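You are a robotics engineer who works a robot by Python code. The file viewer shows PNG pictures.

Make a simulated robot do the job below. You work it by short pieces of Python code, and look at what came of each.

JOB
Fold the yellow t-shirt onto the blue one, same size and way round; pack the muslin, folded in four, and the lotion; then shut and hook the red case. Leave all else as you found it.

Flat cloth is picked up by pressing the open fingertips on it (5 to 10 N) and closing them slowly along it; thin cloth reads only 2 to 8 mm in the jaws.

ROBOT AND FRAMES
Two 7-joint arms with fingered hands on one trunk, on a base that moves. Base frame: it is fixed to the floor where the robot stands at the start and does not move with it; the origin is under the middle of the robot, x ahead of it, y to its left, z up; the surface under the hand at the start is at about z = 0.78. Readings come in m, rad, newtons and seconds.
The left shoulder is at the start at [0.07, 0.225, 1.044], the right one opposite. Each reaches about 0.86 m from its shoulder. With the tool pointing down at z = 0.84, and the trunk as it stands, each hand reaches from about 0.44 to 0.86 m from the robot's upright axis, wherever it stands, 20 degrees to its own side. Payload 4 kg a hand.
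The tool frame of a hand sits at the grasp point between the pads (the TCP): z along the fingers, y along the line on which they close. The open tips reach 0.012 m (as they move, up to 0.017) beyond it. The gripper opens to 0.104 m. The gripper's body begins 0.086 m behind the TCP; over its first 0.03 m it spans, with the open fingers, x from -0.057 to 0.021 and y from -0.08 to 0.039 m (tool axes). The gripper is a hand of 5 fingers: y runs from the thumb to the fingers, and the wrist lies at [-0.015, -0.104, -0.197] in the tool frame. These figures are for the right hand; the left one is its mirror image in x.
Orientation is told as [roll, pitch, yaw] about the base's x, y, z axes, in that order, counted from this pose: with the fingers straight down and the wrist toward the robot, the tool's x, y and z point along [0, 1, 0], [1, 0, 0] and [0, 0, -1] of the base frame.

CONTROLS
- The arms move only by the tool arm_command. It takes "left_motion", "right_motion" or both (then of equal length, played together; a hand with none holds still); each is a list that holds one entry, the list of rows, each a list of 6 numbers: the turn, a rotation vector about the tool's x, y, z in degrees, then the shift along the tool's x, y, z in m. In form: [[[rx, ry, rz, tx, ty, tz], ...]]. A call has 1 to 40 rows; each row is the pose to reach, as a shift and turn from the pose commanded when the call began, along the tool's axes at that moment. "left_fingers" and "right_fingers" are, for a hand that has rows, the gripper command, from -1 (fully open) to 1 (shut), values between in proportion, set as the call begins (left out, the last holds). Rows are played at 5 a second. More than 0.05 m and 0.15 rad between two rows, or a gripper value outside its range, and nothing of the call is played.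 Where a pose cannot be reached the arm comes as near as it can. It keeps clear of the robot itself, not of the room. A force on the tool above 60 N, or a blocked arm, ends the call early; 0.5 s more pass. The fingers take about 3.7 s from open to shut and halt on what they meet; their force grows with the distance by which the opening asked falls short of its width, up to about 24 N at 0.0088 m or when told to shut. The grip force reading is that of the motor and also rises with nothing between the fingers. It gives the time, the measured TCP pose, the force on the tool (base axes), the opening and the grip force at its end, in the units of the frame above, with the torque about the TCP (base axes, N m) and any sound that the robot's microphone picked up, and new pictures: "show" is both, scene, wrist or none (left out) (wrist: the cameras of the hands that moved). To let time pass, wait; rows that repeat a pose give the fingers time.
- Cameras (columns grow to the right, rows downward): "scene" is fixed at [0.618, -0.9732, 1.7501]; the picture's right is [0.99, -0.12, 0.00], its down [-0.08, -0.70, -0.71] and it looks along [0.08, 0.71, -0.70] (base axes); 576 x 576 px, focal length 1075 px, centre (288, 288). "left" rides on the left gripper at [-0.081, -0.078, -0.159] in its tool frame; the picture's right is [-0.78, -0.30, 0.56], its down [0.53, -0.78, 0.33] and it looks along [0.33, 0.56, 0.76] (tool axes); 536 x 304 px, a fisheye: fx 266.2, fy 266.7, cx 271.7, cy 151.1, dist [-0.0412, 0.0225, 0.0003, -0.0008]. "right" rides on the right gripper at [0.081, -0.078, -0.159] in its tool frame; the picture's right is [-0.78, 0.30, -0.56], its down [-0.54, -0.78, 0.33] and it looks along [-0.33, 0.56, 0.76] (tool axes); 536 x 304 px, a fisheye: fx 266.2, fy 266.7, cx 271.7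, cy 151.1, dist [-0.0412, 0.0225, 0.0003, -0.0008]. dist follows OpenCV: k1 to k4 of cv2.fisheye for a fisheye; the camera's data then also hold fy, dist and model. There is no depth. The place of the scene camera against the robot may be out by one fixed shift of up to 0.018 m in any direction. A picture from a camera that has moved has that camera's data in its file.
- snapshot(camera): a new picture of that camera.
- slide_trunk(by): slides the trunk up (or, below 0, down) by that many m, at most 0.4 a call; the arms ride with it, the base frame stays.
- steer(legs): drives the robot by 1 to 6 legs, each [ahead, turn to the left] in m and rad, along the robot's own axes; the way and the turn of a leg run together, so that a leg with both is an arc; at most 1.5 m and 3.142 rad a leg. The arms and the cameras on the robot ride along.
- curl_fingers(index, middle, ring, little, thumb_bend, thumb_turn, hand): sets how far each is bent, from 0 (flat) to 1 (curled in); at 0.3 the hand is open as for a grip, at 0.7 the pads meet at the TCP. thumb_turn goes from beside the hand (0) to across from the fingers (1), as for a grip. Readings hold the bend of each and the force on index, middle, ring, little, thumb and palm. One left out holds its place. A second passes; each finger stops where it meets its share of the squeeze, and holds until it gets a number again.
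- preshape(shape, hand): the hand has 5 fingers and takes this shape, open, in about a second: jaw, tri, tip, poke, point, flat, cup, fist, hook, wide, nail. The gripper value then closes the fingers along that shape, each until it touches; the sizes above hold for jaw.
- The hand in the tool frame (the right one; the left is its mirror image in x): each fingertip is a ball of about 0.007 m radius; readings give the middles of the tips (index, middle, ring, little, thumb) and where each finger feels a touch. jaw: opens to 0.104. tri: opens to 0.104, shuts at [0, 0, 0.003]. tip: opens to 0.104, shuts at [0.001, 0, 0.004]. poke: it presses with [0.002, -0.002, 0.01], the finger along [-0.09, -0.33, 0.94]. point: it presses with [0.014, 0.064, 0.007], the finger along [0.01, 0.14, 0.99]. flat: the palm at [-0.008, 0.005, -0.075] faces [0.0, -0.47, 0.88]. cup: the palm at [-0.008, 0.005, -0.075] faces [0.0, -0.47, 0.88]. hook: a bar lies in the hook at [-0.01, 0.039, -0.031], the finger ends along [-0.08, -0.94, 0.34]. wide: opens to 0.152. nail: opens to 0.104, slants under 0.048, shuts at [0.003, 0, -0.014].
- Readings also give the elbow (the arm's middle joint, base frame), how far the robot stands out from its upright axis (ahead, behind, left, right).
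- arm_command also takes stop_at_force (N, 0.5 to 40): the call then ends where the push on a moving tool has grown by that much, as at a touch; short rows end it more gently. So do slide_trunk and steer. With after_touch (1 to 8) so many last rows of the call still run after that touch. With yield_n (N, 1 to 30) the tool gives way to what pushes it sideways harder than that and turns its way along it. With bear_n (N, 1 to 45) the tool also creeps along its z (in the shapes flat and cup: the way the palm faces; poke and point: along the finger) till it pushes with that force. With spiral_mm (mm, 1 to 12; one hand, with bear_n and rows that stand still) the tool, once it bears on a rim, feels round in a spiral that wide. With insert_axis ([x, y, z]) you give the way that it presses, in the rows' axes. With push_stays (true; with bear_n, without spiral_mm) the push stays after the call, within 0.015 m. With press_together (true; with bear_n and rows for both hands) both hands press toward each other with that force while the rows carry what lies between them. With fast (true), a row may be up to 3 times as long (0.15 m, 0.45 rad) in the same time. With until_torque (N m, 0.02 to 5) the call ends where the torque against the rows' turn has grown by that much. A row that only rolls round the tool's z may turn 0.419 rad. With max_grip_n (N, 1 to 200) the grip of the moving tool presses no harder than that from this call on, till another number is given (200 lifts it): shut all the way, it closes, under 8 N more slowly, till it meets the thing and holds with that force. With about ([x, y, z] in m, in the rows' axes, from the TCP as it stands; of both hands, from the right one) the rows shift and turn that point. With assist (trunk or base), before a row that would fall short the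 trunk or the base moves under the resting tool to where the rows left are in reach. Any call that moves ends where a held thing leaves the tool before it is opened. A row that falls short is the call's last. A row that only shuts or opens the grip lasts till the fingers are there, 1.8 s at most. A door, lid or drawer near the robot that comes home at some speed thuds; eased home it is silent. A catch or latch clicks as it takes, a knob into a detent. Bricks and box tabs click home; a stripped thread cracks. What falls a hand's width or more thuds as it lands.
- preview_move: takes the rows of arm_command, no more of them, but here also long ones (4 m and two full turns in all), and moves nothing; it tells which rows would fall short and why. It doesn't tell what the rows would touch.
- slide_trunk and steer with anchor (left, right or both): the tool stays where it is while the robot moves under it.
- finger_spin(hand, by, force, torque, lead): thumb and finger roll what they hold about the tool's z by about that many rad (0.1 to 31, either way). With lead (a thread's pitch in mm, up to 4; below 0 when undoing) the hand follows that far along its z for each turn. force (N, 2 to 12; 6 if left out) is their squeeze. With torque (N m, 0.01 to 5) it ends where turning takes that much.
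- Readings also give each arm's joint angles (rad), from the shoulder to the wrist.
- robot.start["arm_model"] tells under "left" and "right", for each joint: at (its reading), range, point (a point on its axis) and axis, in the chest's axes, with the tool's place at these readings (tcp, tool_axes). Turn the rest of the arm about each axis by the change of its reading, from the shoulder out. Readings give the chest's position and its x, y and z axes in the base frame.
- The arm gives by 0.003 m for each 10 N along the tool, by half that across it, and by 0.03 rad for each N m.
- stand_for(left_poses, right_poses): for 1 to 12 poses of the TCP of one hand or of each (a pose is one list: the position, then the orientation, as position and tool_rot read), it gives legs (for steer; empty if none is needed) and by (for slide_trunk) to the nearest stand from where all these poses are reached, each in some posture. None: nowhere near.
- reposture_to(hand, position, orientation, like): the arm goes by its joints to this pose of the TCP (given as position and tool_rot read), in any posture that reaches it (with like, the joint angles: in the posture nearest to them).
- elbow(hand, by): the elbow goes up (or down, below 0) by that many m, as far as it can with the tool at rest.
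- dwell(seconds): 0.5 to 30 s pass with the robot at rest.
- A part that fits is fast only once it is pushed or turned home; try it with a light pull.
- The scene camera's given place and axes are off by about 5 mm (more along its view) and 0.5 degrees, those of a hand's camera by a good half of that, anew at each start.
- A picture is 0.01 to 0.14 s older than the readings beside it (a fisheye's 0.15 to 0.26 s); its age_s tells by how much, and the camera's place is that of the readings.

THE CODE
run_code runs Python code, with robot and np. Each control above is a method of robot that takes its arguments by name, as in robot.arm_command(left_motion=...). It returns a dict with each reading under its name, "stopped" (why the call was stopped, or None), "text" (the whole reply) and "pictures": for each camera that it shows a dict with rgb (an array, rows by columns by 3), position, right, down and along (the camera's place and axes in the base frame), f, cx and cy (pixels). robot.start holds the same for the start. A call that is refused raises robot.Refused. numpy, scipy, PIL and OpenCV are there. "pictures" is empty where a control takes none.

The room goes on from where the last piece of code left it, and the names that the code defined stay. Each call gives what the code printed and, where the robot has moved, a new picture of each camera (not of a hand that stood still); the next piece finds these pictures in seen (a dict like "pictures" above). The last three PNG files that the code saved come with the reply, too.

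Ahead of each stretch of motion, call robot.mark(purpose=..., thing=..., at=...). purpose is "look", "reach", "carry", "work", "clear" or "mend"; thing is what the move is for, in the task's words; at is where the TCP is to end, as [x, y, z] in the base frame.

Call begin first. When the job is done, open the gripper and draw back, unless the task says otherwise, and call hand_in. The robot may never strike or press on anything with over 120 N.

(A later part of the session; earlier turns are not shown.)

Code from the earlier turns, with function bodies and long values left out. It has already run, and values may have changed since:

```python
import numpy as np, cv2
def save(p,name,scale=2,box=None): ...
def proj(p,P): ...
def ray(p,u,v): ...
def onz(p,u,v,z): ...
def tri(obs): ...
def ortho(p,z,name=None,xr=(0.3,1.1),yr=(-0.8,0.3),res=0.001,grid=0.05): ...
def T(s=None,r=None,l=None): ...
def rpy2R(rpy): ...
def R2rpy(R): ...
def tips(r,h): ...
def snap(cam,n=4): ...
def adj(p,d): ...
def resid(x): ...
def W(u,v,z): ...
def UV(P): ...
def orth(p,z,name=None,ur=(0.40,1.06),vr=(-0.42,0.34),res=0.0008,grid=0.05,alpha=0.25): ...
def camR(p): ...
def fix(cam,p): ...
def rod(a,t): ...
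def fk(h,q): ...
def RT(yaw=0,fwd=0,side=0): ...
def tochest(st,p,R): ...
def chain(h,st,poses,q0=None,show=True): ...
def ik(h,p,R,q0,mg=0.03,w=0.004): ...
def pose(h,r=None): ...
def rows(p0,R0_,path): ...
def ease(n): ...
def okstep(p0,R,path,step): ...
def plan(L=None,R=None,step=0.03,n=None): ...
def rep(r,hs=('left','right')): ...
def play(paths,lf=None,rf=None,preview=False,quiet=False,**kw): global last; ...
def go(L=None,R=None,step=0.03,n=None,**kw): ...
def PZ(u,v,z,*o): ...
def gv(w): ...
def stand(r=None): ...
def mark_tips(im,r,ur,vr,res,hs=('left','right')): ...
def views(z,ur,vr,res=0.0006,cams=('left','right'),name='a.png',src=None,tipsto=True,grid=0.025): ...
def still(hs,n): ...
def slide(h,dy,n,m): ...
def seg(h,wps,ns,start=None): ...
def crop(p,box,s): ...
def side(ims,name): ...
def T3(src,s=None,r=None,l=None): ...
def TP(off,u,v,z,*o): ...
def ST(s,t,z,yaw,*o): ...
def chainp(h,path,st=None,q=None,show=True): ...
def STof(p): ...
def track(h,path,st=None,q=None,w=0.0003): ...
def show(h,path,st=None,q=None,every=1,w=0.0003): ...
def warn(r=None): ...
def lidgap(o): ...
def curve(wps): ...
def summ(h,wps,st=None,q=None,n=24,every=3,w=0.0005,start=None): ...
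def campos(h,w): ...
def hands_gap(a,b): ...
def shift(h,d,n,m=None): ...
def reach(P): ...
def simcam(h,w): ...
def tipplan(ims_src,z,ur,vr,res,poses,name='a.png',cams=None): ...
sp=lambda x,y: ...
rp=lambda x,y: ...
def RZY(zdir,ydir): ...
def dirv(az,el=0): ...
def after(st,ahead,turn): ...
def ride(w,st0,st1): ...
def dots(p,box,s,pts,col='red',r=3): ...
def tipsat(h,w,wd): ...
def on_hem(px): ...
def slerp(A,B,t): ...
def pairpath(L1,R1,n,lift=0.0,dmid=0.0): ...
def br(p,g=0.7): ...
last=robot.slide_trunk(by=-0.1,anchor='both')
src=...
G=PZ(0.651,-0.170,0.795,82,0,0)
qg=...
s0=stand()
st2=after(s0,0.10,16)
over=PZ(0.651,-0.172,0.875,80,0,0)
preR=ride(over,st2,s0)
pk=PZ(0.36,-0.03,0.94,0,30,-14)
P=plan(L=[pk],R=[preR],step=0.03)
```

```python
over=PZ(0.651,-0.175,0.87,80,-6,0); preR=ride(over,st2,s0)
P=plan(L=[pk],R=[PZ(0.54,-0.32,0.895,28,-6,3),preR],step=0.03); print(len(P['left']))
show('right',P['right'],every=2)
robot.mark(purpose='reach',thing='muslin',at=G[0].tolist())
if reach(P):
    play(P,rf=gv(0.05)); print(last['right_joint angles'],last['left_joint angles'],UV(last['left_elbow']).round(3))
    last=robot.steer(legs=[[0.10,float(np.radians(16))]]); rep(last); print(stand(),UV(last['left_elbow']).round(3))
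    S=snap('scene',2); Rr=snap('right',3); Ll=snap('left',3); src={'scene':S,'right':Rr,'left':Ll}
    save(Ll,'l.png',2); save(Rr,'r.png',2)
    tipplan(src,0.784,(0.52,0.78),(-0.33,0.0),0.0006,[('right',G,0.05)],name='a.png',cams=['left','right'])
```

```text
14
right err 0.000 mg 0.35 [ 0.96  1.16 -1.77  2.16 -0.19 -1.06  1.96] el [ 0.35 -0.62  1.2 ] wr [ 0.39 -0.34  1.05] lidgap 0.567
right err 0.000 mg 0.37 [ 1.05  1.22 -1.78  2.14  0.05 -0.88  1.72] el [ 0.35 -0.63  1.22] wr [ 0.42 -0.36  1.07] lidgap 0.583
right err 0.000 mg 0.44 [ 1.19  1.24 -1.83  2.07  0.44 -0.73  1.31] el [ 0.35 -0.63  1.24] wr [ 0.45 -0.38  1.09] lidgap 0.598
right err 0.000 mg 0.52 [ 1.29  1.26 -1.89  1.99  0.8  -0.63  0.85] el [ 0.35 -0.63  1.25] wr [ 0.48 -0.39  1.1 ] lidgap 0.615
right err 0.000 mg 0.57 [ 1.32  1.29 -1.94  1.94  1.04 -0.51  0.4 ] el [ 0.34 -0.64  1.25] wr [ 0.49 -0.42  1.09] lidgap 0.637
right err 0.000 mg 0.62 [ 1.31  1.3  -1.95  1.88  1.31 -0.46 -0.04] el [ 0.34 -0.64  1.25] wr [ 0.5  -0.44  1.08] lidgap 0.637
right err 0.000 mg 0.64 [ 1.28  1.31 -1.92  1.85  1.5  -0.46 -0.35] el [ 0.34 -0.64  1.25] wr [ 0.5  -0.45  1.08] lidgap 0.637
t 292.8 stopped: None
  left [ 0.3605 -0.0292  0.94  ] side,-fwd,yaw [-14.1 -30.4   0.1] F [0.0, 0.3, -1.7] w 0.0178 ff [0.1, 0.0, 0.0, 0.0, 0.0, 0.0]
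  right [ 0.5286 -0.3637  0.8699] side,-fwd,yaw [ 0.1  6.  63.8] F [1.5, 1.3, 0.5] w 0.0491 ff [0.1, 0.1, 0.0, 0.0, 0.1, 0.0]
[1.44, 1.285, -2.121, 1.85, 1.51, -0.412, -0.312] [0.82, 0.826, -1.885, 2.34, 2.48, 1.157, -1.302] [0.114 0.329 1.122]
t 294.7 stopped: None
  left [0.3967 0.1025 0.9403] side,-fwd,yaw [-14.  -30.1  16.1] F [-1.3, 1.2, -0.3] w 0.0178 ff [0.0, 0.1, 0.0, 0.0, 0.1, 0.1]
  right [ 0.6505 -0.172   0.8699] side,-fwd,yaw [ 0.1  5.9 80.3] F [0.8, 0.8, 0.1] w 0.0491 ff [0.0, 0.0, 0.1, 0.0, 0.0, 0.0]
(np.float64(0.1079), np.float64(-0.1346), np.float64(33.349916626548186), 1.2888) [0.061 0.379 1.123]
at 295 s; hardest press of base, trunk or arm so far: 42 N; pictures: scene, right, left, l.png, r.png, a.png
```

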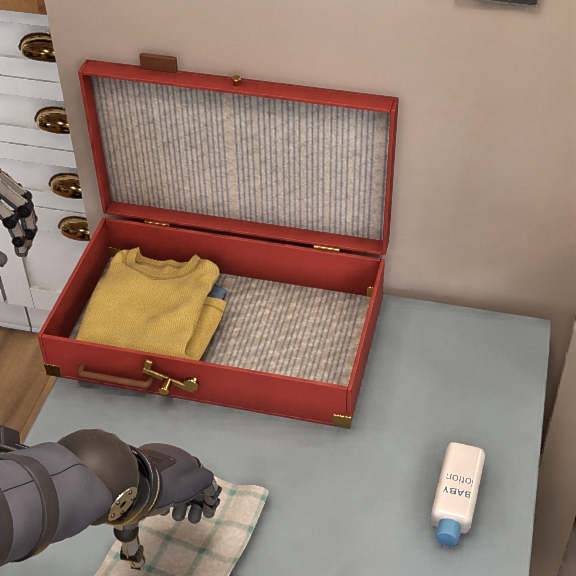

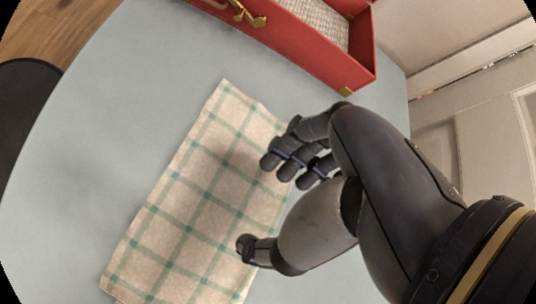

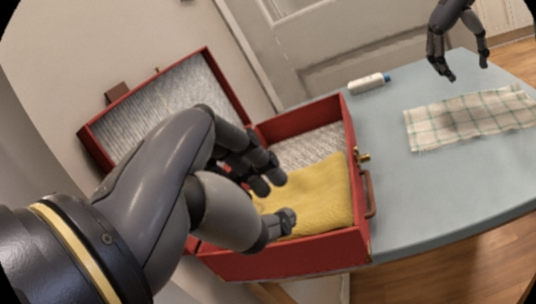

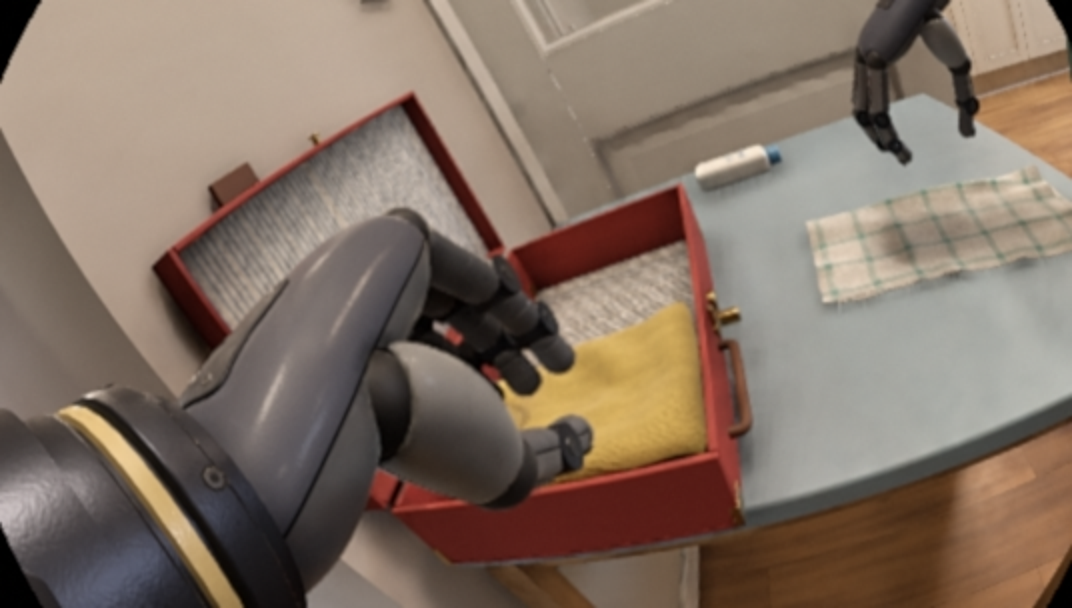

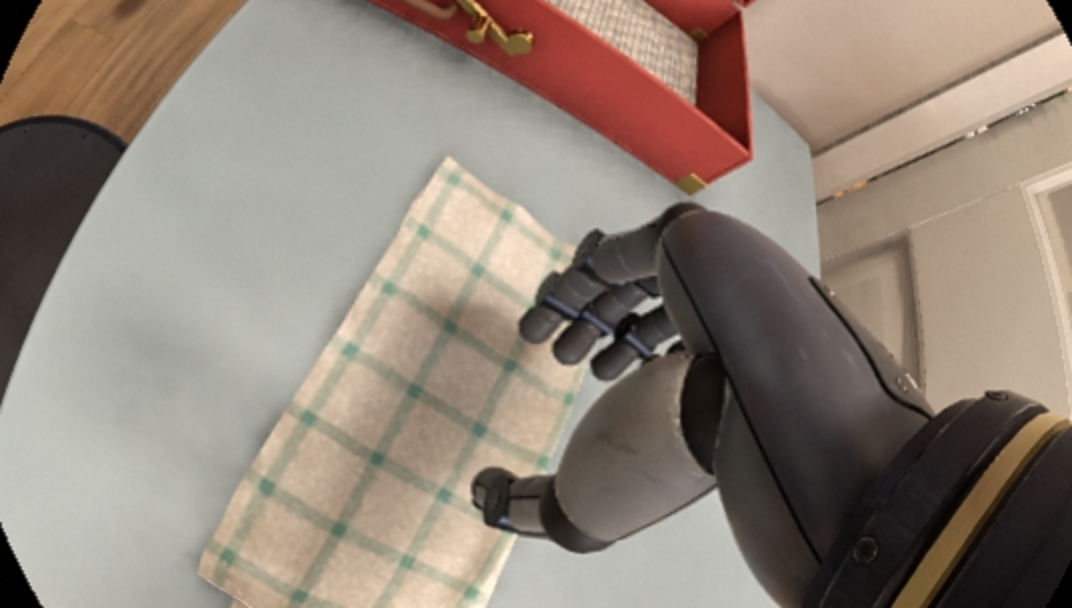

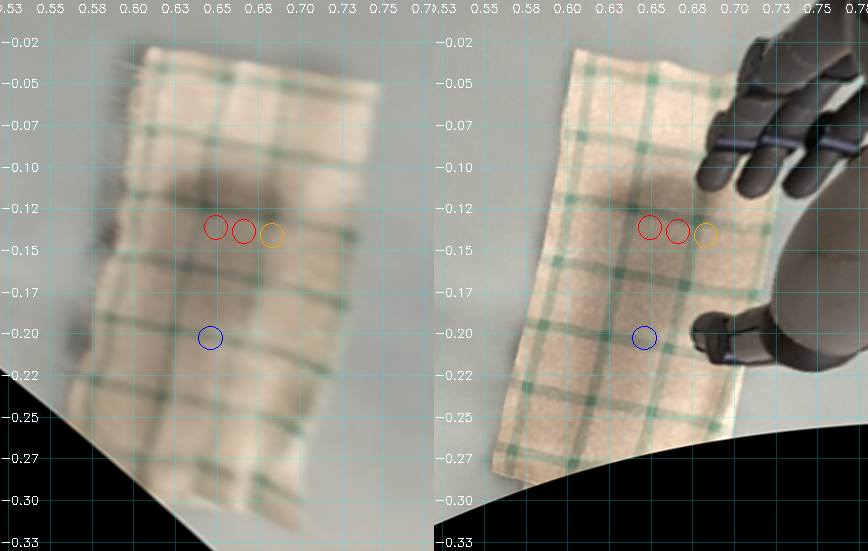

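```python
G=PZ(0.650,-0.170,0.7945,81,0,0)
P=plan(R=[PZ(0.650,-0.170,0.82,81,0,0),G],step=0.022); 
if reach(P):
    play(P)
    play(still(['right'],5),bear_n=7); print(last['right_fingertips'])
    if last['right_contact_force'][2]<5: play(still(['right'],2),bear_n=7)
    play(still(['right'],11),rf=1,bear_n=7,max_grip_n=12); print(last['right_fingertips'],last['right_grip_force'])
    S=snap('scene',2); Rr=snap('right',3); Ll=snap('left',3); src={'scene':S,'right':Rr,'left':Ll}
    side([crop(Ll,(380,40,536,180),4)],'l.png'); side([crop(Rr,(130,60,400,304),3)],'r.png'); side([crop(S,(70,440,290,576),4)],'s.png')
```

```text
t 296.0 stopped: None
  right [ 0.6501 -0.1695  0.794 ] side,-fwd,yaw [-0.2  0.1 80.8] F [1.6, 1.2, 0.4] w 0.0491 ff [0.0, 0.1, 0.0, 0.1, 0.0, 0.1]
t 297.5 stopped: None
  right [ 0.6504 -0.1689  0.7914] side,-fwd,yaw [-0.2 -0.2 81.1] F [0.0, 0.4, 7.7] w 0.0493 ff [0.0, 0.0, 0.1, 0.0, 0.1, 0.1]
[[0.0064, 0.0308, 0.0044], [-0.0114, 0.0319, 0.0046], [-0.0267, 0.0317, -0.0007], [-0.0418, 0.0347, -0.0122], [0.0001, -0.0327, 0.0025]]
t 301.8 stopped: None
  right [ 0.6514 -0.1692  0.7918] side,-fwd,yaw [-0.3  0.  81.1] F [0.5, 0.9, 7.1] w 0.0 ff [0.1, 0.1, 0.0, 0.0, 0.0, 0.0]
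[[0.0075, 0.0003, 0.0035], [-0.0107, 0.0016, 0.0035], [-0.0261, -0.0003, 0.0], [-0.0424, 0.0009, -0.0117], [-0.0004, -0.0126, 0.0043]] 11.9
at 302 s; hardest press of base, trunk or arm so far: 42 N; pictures: scene, right, l.png, r.png, s.png
```

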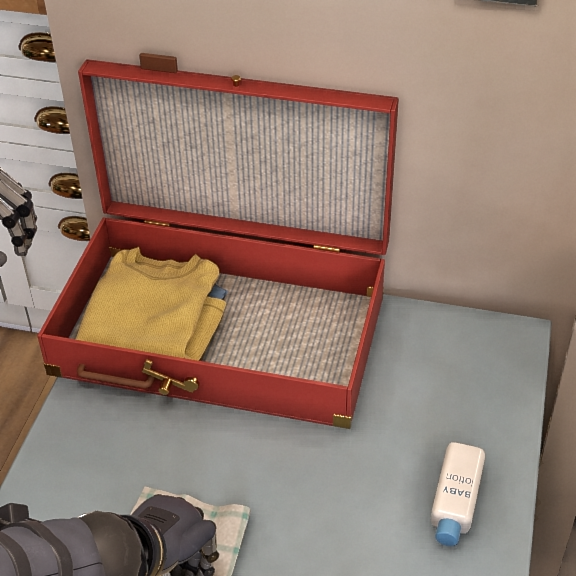

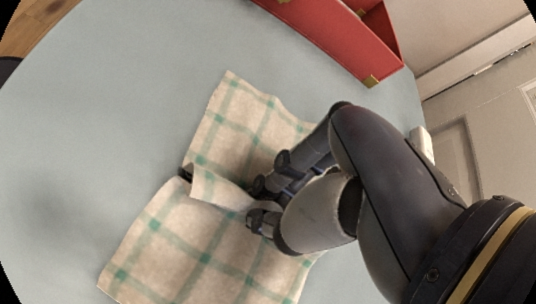

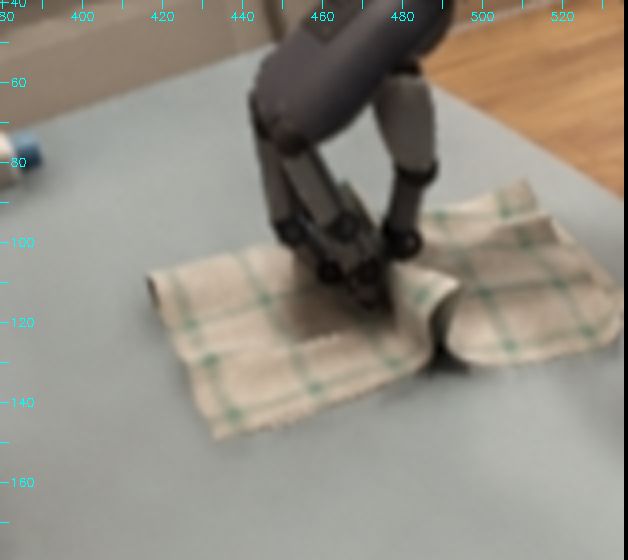

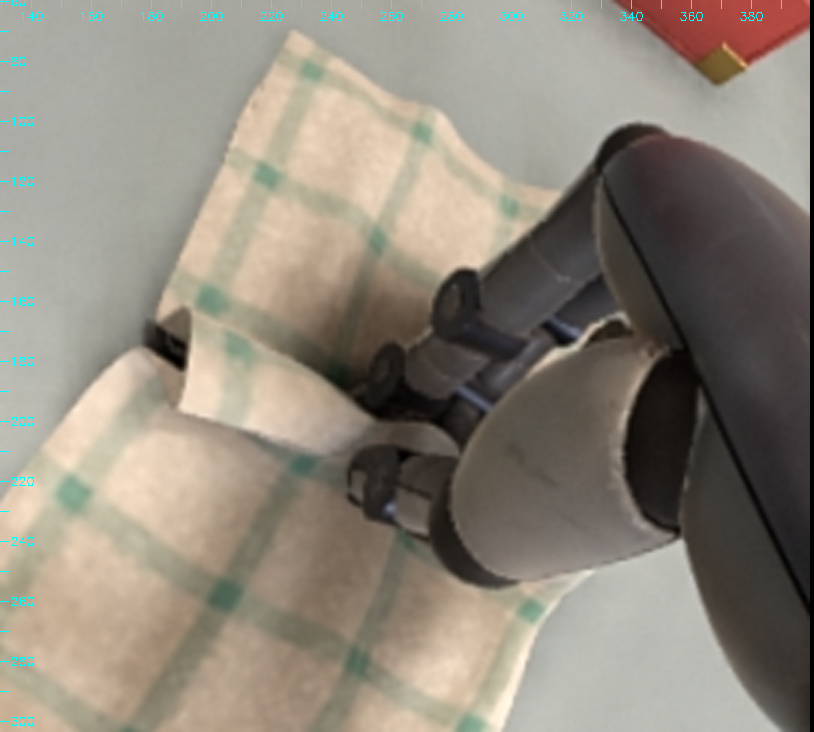

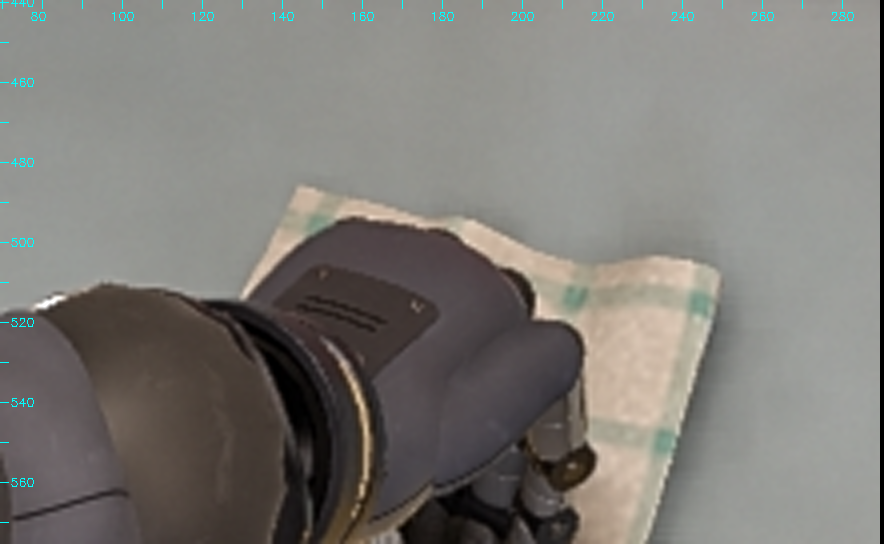

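```python
robot.mark(purpose='work',thing='muslin',at=W(0.665,-0.13,0.94).tolist())
P=plan(R=[PZ(0.651,-0.17,0.85,81,0,0),PZ(0.655,-0.162,0.905,82,0,0),PZ(0.67,-0.12,0.95,84,2,0)],step=0.018); print(len(P['right']))
show('right',P['right'],every=4)
if reach(P):
    play(P); print(last['right_fingertips'],last['right_grip_force'])
    S=snap('scene',3); Rr=snap('right',3); Ll=snap('left',3); src={'scene':S,'right':Rr,'left':Ll}
    side([crop(Ll,(340,0,500,150),5)],'l.png'); side([crop(Rr,(130,100,400,304),3)],'r.png'); side([crop(S,(100,380,320,576),4)],'s.png')
```

```text
10
right err 0.000 mg 0.65 [ 1.21  1.31 -1.92  1.8   1.72 -0.32 -0.61] el [ 0.54 -0.49  1.25] wr [ 0.65 -0.28  1.05] lidgap 0.497
right err 0.000 mg 0.63 [ 1.31  1.35 -1.79  1.89  1.71 -0.52 -0.53] el [ 0.54 -0.5   1.26] wr [ 0.66 -0.25  1.13] lidgap 0.473
t 304.3 stopped: None
  right [ 0.669  -0.1198  0.9473] side,-fwd,yaw [ 0.3 -2.  83.7] F [0.1, 0.2, -0.7] w 0.0 ff [0.0, 0.1, 0.0, 0.1, 0.0, 0.0]
[[0.0075, 0.0003, 0.0035], [-0.0107, 0.0016, 0.0035], [-0.0261, -0.0003, 0.0], [-0.0424, 0.0009, -0.0117], [-0.0007, -0.0108, 0.0026]] 12.2
at 305 s; hardest press of base, trunk or arm so far: 42 N; pictures: scene, right, l.png, r.png, s.png
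```

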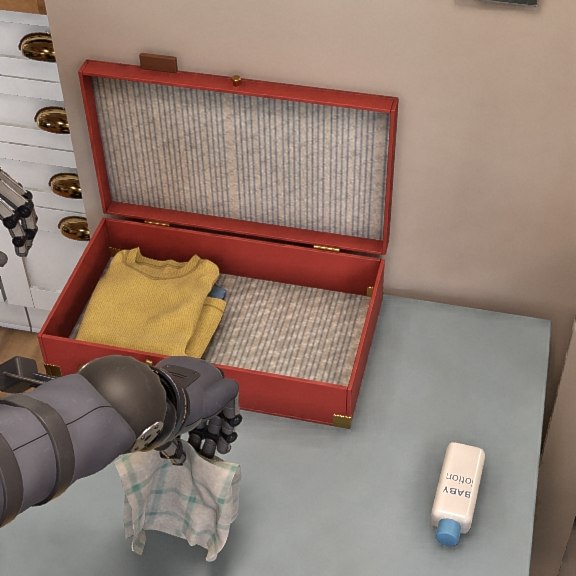

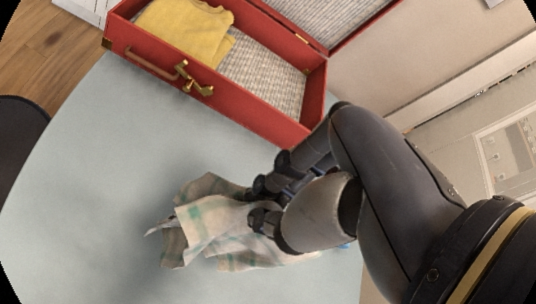

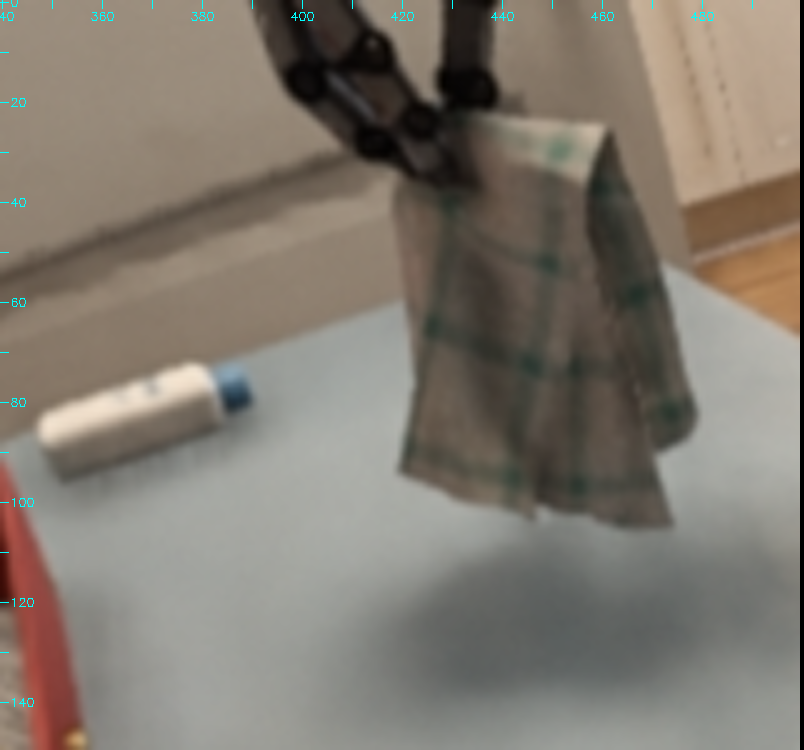

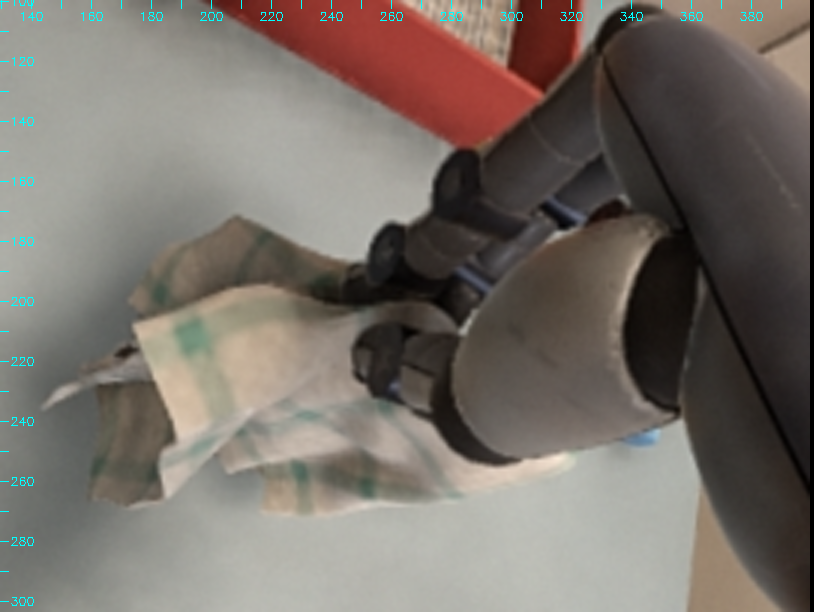

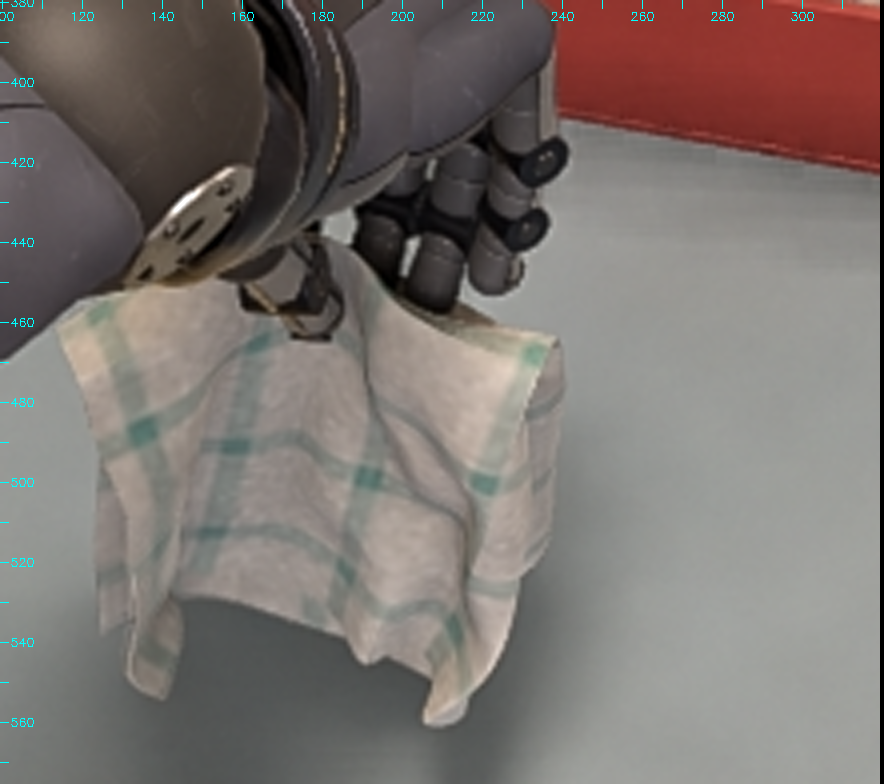

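```python
S=snap('scene',4); Rr=snap('right',4); Ll=snap('left',4); src={'scene':S,'right':Rr,'left':Ll}; F={c:fix(c,src[c]) for c in src}
pR,RR=pose('right')
pts={'ridge near':((114,462),(174,207),(461,25)),'ridge far':((237,464),(322,252),None),'fing near corner':((125,538),(144,235),(474,105)),'thumb near corner':((139,554),(161,266),(478,86)),'thumb far corner':((210,561),(218,271),None),'fing far':((232,520),None,(419,93)),'flute':(None,(208,172),(446,104))}
for k,(s_,r_,l_) in pts.items():
    X,res=T3(F,s=s_,r=r_,l=l_); print(k,X.round(3),res,(RR.T@(W(*X)-pR)).round(3))
s0=stand()
for zc in (1.29,1.2,1.14):
    st=(*s0[:3],zc); sts=[(*s0[:3],s0[3]+(zc-s0[3])*t) for t in np.linspace(0,1,4)]
    q=track('right',[pose('right')]*4,st=sts)[-1][2]
    summ('right',[PZ(0.70,0.0,0.915,90,-5,0),PZ(0.705,0.09,0.885,90,-15,0),PZ(0.705,0.145,0.84,90,-22,0),PZ(0.705,0.188,0.803,90,-22,0)],st=st,q=q,n=20,every=4)
```

```text
ridge near [ 0.612 -0.154  0.952] [0.005  0.0052 0.0031] [ 0.053 -0.04  -0.006]
ridge far [ 0.727 -0.14   0.954] [0.0034 0.0034] [-0.06  -0.013 -0.007]
fing near corner [ 0.611 -0.156  0.823] [0.0013 0.0019 0.0025] [ 0.053 -0.047  0.123]
thumb near corner [ 0.635 -0.181  0.84 ] [0.0011 0.0024 0.002 ] [ 0.026 -0.068  0.105]
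thumb far corner [ 0.701 -0.164  0.821] [0.0015 0.0015] [-0.037 -0.045  0.124]
fing far [ 0.714 -0.097  0.818] [0.0122 0.0122] [-0.043  0.023  0.13 ]
flute [ 0.634 -0.091  0.848] [0.0217 0.0217] [0.038 0.021 0.1  ]
  right (e0.000 m0.80 g0.39) (e0.000 m0.90 g0.31) (e0.000 m0.94 g0.21) (e0.000 m0.58 g0.12) (e0.029 m0.09 g0.08) | q [ 1.14 -0.15 -1.43  0.13  1.51 -0.93 -0.79] el [ 0.5  -0.06  1.16]
  right (e0.000 m0.70 g0.39) (e0.000 m0.92 g0.31) (e0.000 m0.96 g0.21) (e0.000 m0.70 g0.12) (e0.004 m0.09 g0.06) | q [ 1.28 -0.15 -1.47  0.13  1.58 -1.1  -0.76] el [ 0.51 -0.05  1.11]
  right (e0.000 m0.68 g0.39) (e0.000 m0.89 g0.31) (e0.000 m0.90 g0.21) (e0.000 m0.73 g0.12) (e0.000 m0.40 g0.06) | q [ 1.37  0.   -1.53  0.46  1.58 -1.19 -0.56] el [ 0.55 -0.09  1.08]
at 305 s; hardest press of base, trunk or arm so far: 42 N; pictures: none, as the robot has not moved
```

```python
st3=after(stand(),0.035,7); print(np.round(st3,3))
wl_=ride(pose('left'),stand(),st3); wr_=ride(pose('right'),stand(),st3); print(UV(wl_[0]).round(3),UV(wr_[0]).round(3))
def hull(h,w):
    "corner points of the hand's body, in table coordinates"
    m=-1 if h=='left' else 1
    B=np.array([[x,y,z] for x in (-0.058,0.024) for y,z in ((0.055,-0.04),(0.055,-0.08),(0.03,-0.125),(-0.06,-0.085),(-0.08,-0.12),(0.02,0.01),(-0.02,0.01))])
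    return UV(w[0]+(B*[m,1,1])@w[1].T)
H=hull('left',wl_); print(H.min(0).round(3),H.max(0).round(3))
way=[PZ(0.702,0.045,0.935,86,-4,0),PZ(0.705,0.105,0.895,86,-14,0),PZ(0.705,0.15,0.845,86,-22,0),PZ(0.705,0.19,0.803,86,-22,0)]
summ('right',way,st=st3,start=wr_,n=20,every=4)
for w in way[1:]: H=hull('right',w); print(H.min(0).round(3),H.max(0).round(3))
```

```text
[ 0.136 -0.114 40.35   1.288]
[0.394 0.158 0.94 ] [ 0.691 -0.031  0.947]
[0.249 0.112 0.91 ] [0.422 0.233 1.065]
  right (e0.000 m0.72 g0.31) (e0.000 m0.84 g0.24) (e0.000 m0.89 g0.16) (e0.000 m0.85 g0.10) (e0.000 m0.63 g0.06) | q [ 1.12  0.23 -1.53  0.67  1.43 -0.94 -0.36] el [ 0.59 -0.09  1.15]
[0.678 0.052 0.88 ] [0.768 0.179 1.031]
[0.679 0.117 0.828] [0.768 0.232 0.986]
[0.679 0.157 0.786] [0.768 0.272 0.944]
at 305 s; hardest press of base, trunk or arm so far: 42 N; pictures: none, as the robot has not moved
```

```python
robot.mark(purpose='carry',thing='muslin',at=W(0.705,0.203,0.802).tolist())
last=robot.steer(legs=[[0.035,float(np.radians(7))]]); rep(last); print(stand())
way=[PZ(0.700,0.04,0.935,87,-3,0),PZ(0.705,0.10,0.892,86,-10,0),PZ(0.707,0.15,0.85,86,-14,0)]
P=plan(R=way,step=0.018); print(len(P['right'])); show('right',P['right'],every=4)
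if reach(P):
    play(P); print(last['right_fingertips'])
    S=snap('scene',3); Rr=snap('right',3); Ll=snap('left',3); src={'scene':S,'right':Rr,'left':Ll}
    side([crop(Ll,(260,40,460,200),4)],'l.png'); side([crop(Rr,(100,100,400,304),3)],'r.png'); side([crop(S,(170,250,400,450),4)],'s.png')
```

```text
t 307.0 stopped: None
  left [0.3933 0.156  0.9406] side,-fwd,yaw [-14.  -30.1  23.1] F [-0.7, -0.2, -1.0] w 0.0178 ff [0.0, 0.1, 0.1, 0.0, 0.1, 0.1]
  right [ 0.691  -0.0325  0.9474] side,-fwd,yaw [ 0.2 -2.1 91.1] F [1.2, 0.7, 0.2] w 0.0 ff [0.0, 0.0, 0.0, 0.0, 0.1, 0.0]
(np.float64(0.1409), np.float64(-0.1119), np.float64(40.51188906568347), 1.2879)
12
right err 0.000 mg 0.66 [ 1.47  1.1  -1.91  1.79  1.53 -0.56 -0.17] el [ 0.65 -0.35  1.26] wr [ 0.71 -0.07  1.14] lidgap 0.291
right err 0.000 mg 0.69 [ 1.38  0.77 -1.87  1.48  1.49 -0.67 -0.05] el [ 0.67 -0.24  1.24] wr [0.72 0.03 1.1 ] lidgap 0.188
right err 0.000 mg 0.75 [ 1.29  0.55 -1.81  1.2   1.53 -0.72 -0.13] el [ 0.65 -0.18  1.2 ] wr [0.72 0.1  1.07] lidgap 0.127
t 310.6 stopped: None
  right [0.7071 0.1505 0.8497] side,-fwd,yaw [-0.  13.9 85.9] F [0.3, 0.5, 1.6] w 0.0 ff [0.0, 0.1, 0.0, 0.0, 0.0, 0.1]
[[0.0075, 0.0003, 0.0035], [-0.0107, 0.0016, 0.0035], [-0.0261, -0.0003, 0.0], [-0.0424, 0.0009, -0.0117], [-0.0018, -0.0106, 0.0032]]
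at 311 s; hardest press of base, trunk or arm so far: 42 N; pictures: scene, right, left, l.png, r.png, s.png
```

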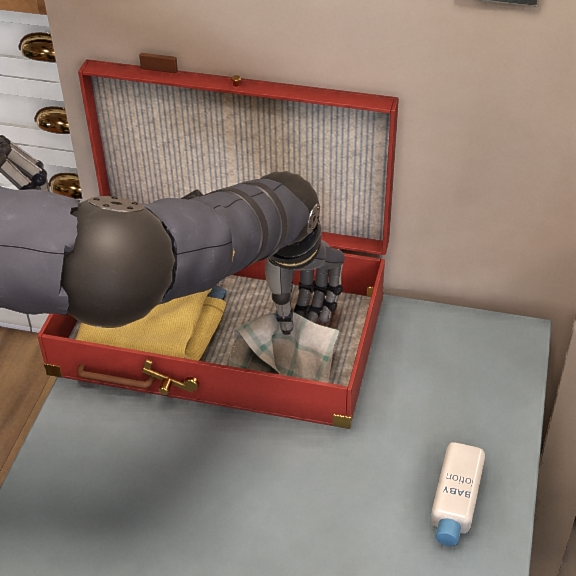

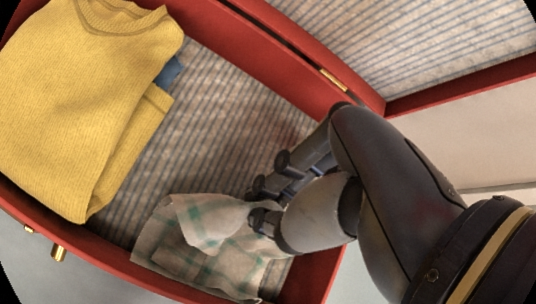

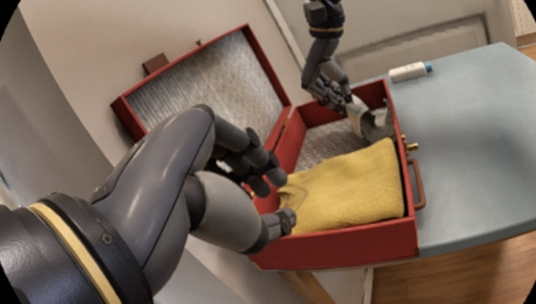

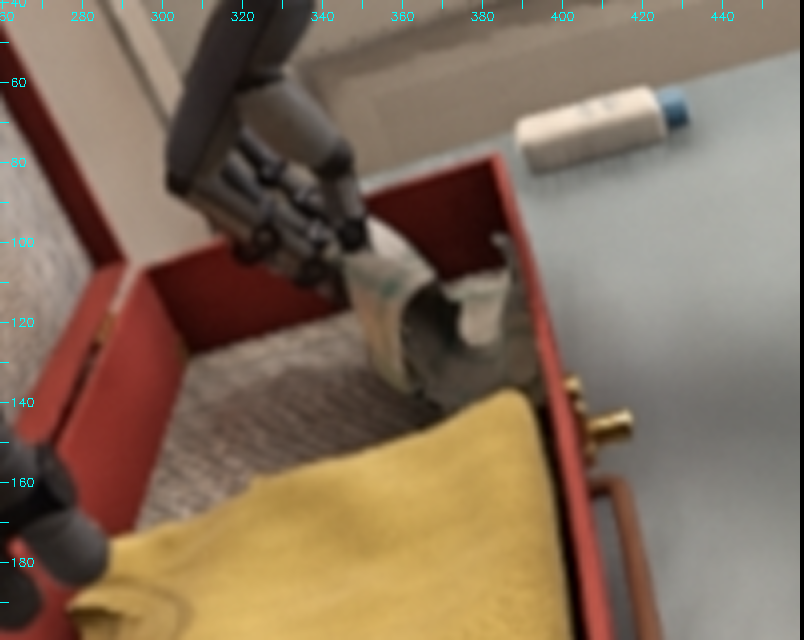

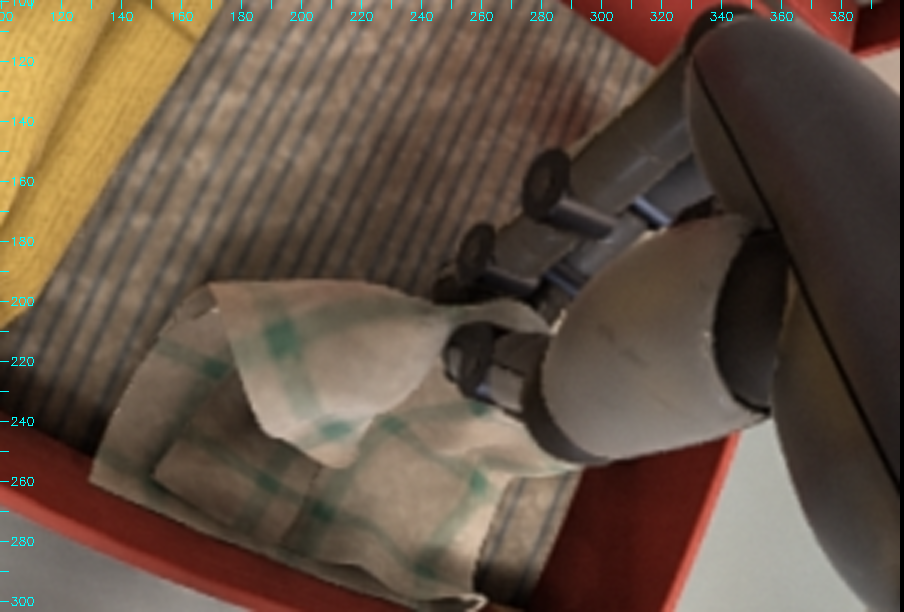

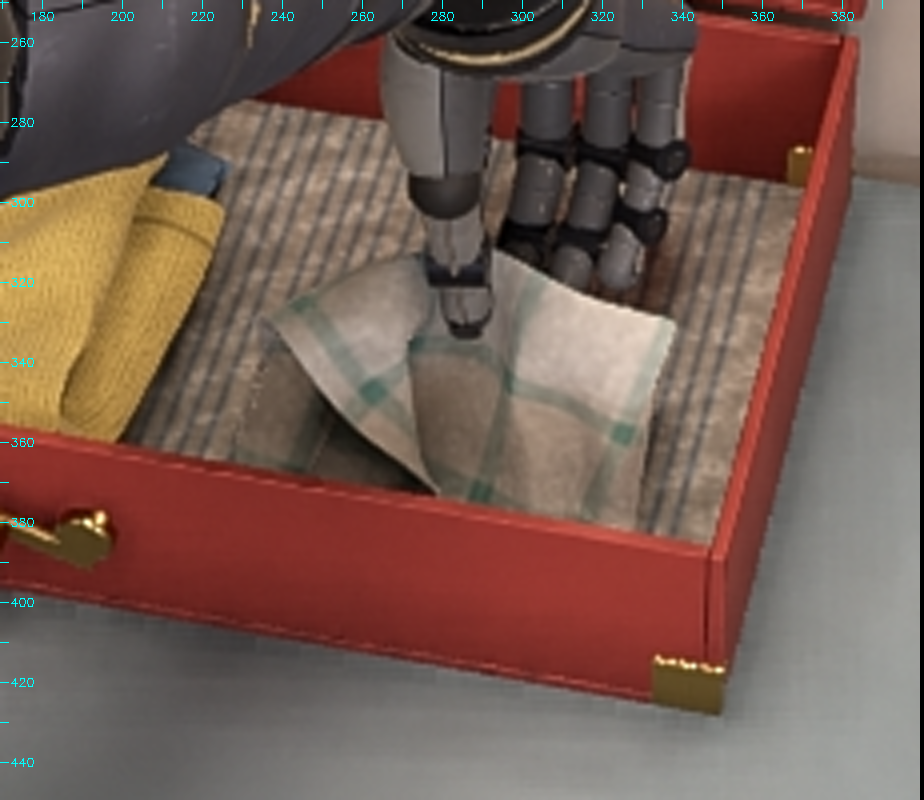

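```python
way=[PZ(0.707,0.182,0.826,87,-12,0),PZ(0.707,0.203,0.803,88,-8,0)]
P=plan(R=way,step=0.012); print(len(P['right']))
if reach(P):
    play(P,stop_at_force=8); print(last['right_fingertips'])
    S=snap('scene',3); Rr=snap('right',3); Ll=snap('left',3); src={'scene':S,'right':Rr,'left':Ll}
    side([crop(Ll,(270,70,420,180),6)],'l.png'); side([crop(Rr,(100,100,400,304),3)],'r.png'); side([crop(S,(190,240,400,400),5)],'s.png')
```

```text
6
t 314.1 stopped: None
  right [0.7068 0.2025 0.8027] side,-fwd,yaw [ 0.   8.4 88.1] F [0.9, -0.5, 2.0] w 0.0 ff [0.0, 0.0, 0.0, 0.0, 0.1, 0.0]
[[0.0075, 0.0003, 0.0035], [-0.0107, 0.0016, 0.0035], [-0.0261, -0.0003, 0.0], [-0.0424, 0.0009, -0.0117], [-0.0018, -0.0106, 0.0032]]
at 314 s; hardest press of base, trunk or arm so far: 42 N; pictures: scene, right, l.png, r.png, s.png
```

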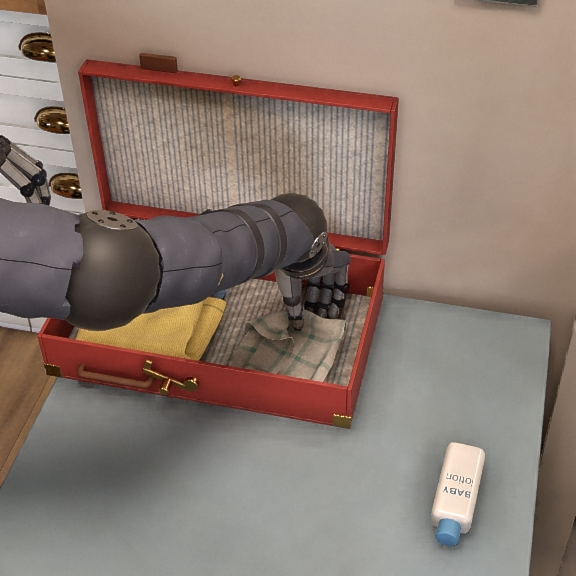

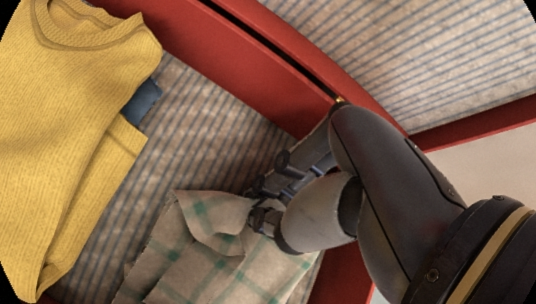

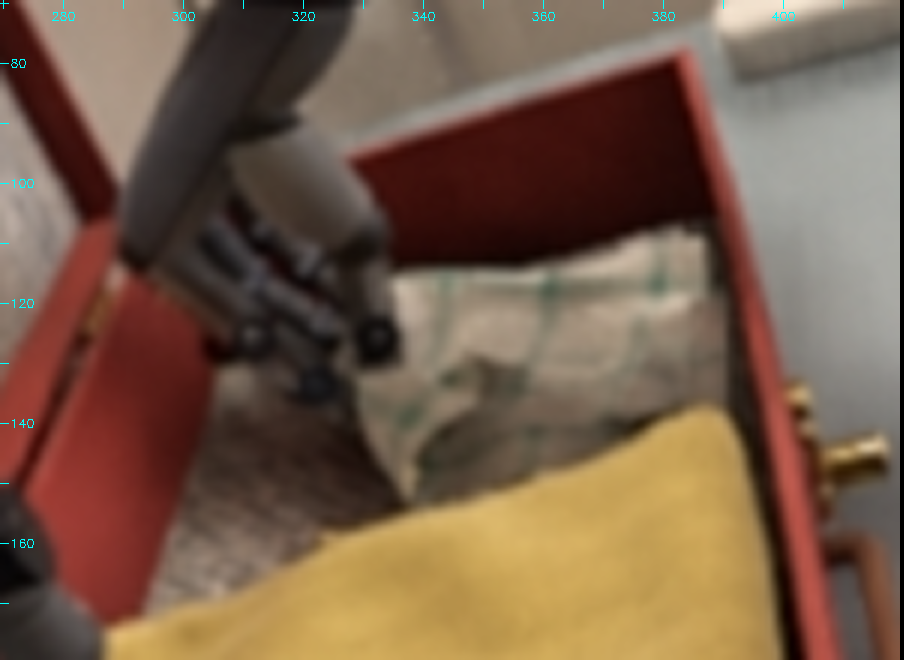

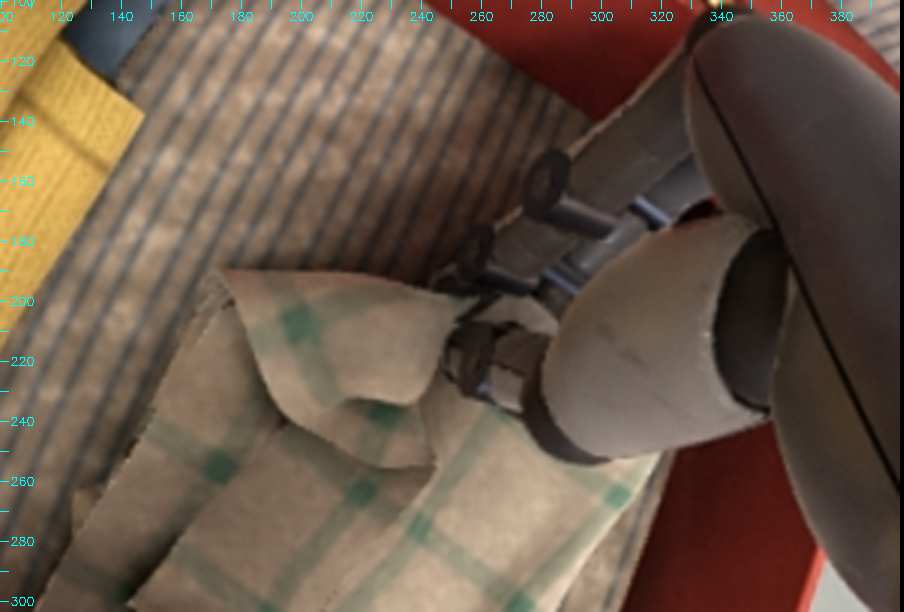

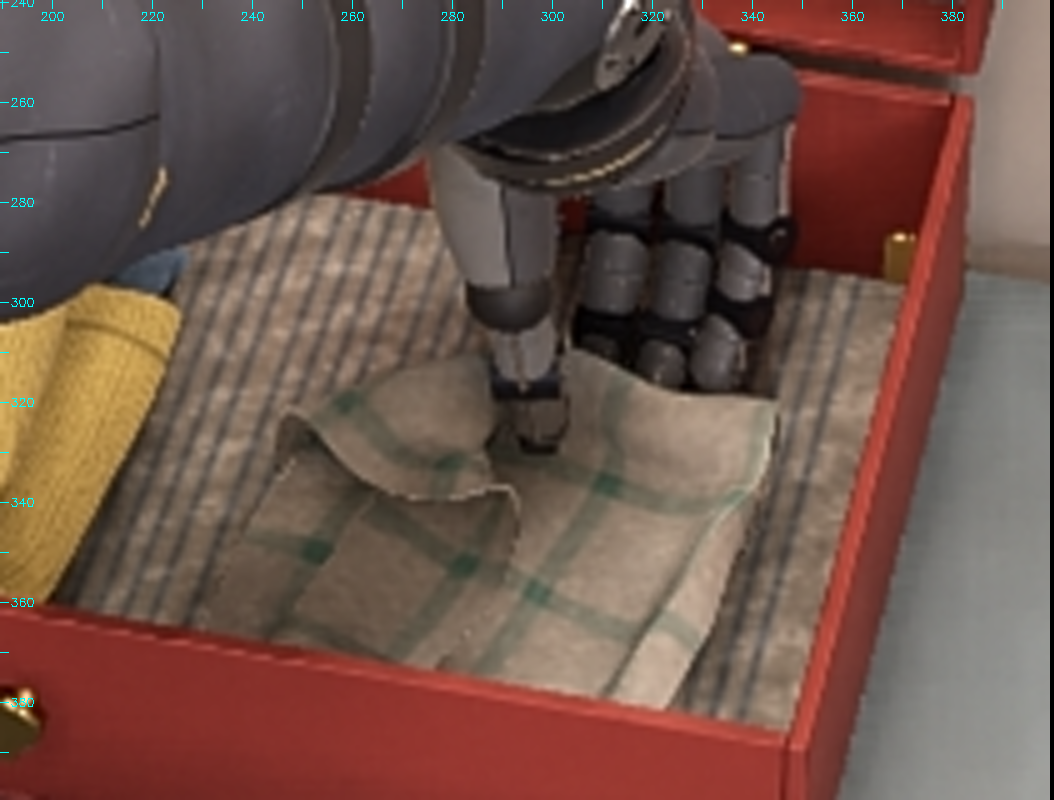

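```python
robot.mark(purpose='clear',thing='muslin',at=W(0.712,0.19,0.865).tolist())
P={'right':seg('right',[PZ(0.707,0.207,0.803,88,-4,0),PZ(0.707,0.213,0.815,88,2,0),PZ(0.709,0.205,0.84,88,2,0),PZ(0.713,0.19,0.865,86,0,0)],[4,2,2,2])}
for w in P['right'][::2]: print(hull('right',w).max(0).round(3),end=' ')
if reach(P):
    play(P,rf=gv(0.018))
    S=snap('scene',3); Rr=snap('right',3); Ll=snap('left',3); src={'scene':S,'right':Rr,'left':Ll}
    side([crop(Ll,(270,70,420,180),6)],'l.png'); side([crop(Rr,(80,100,380,304),3)],'r.png'); side([crop(S,(190,240,400,400),5)],'s.png')
```

```text
[0.767 0.269 0.932] [0.767 0.269 0.93 ] [0.767 0.267 0.934] [0.768 0.263 0.954] [0.772 0.253 0.978] t 316.7 stopped: None
  right [0.7133 0.1897 0.865 ] side,-fwd,yaw [ 0.2 -0.4 86.2] F [0.5, 1.8, 0.3] w 0.0189 ff [0.0, 0.1, 0.1, 0.0, 0.0, 0.1]
at 317 s; hardest press of base, trunk or arm so far: 42 N; pictures: scene, right, l.png, r.png, s.png
```

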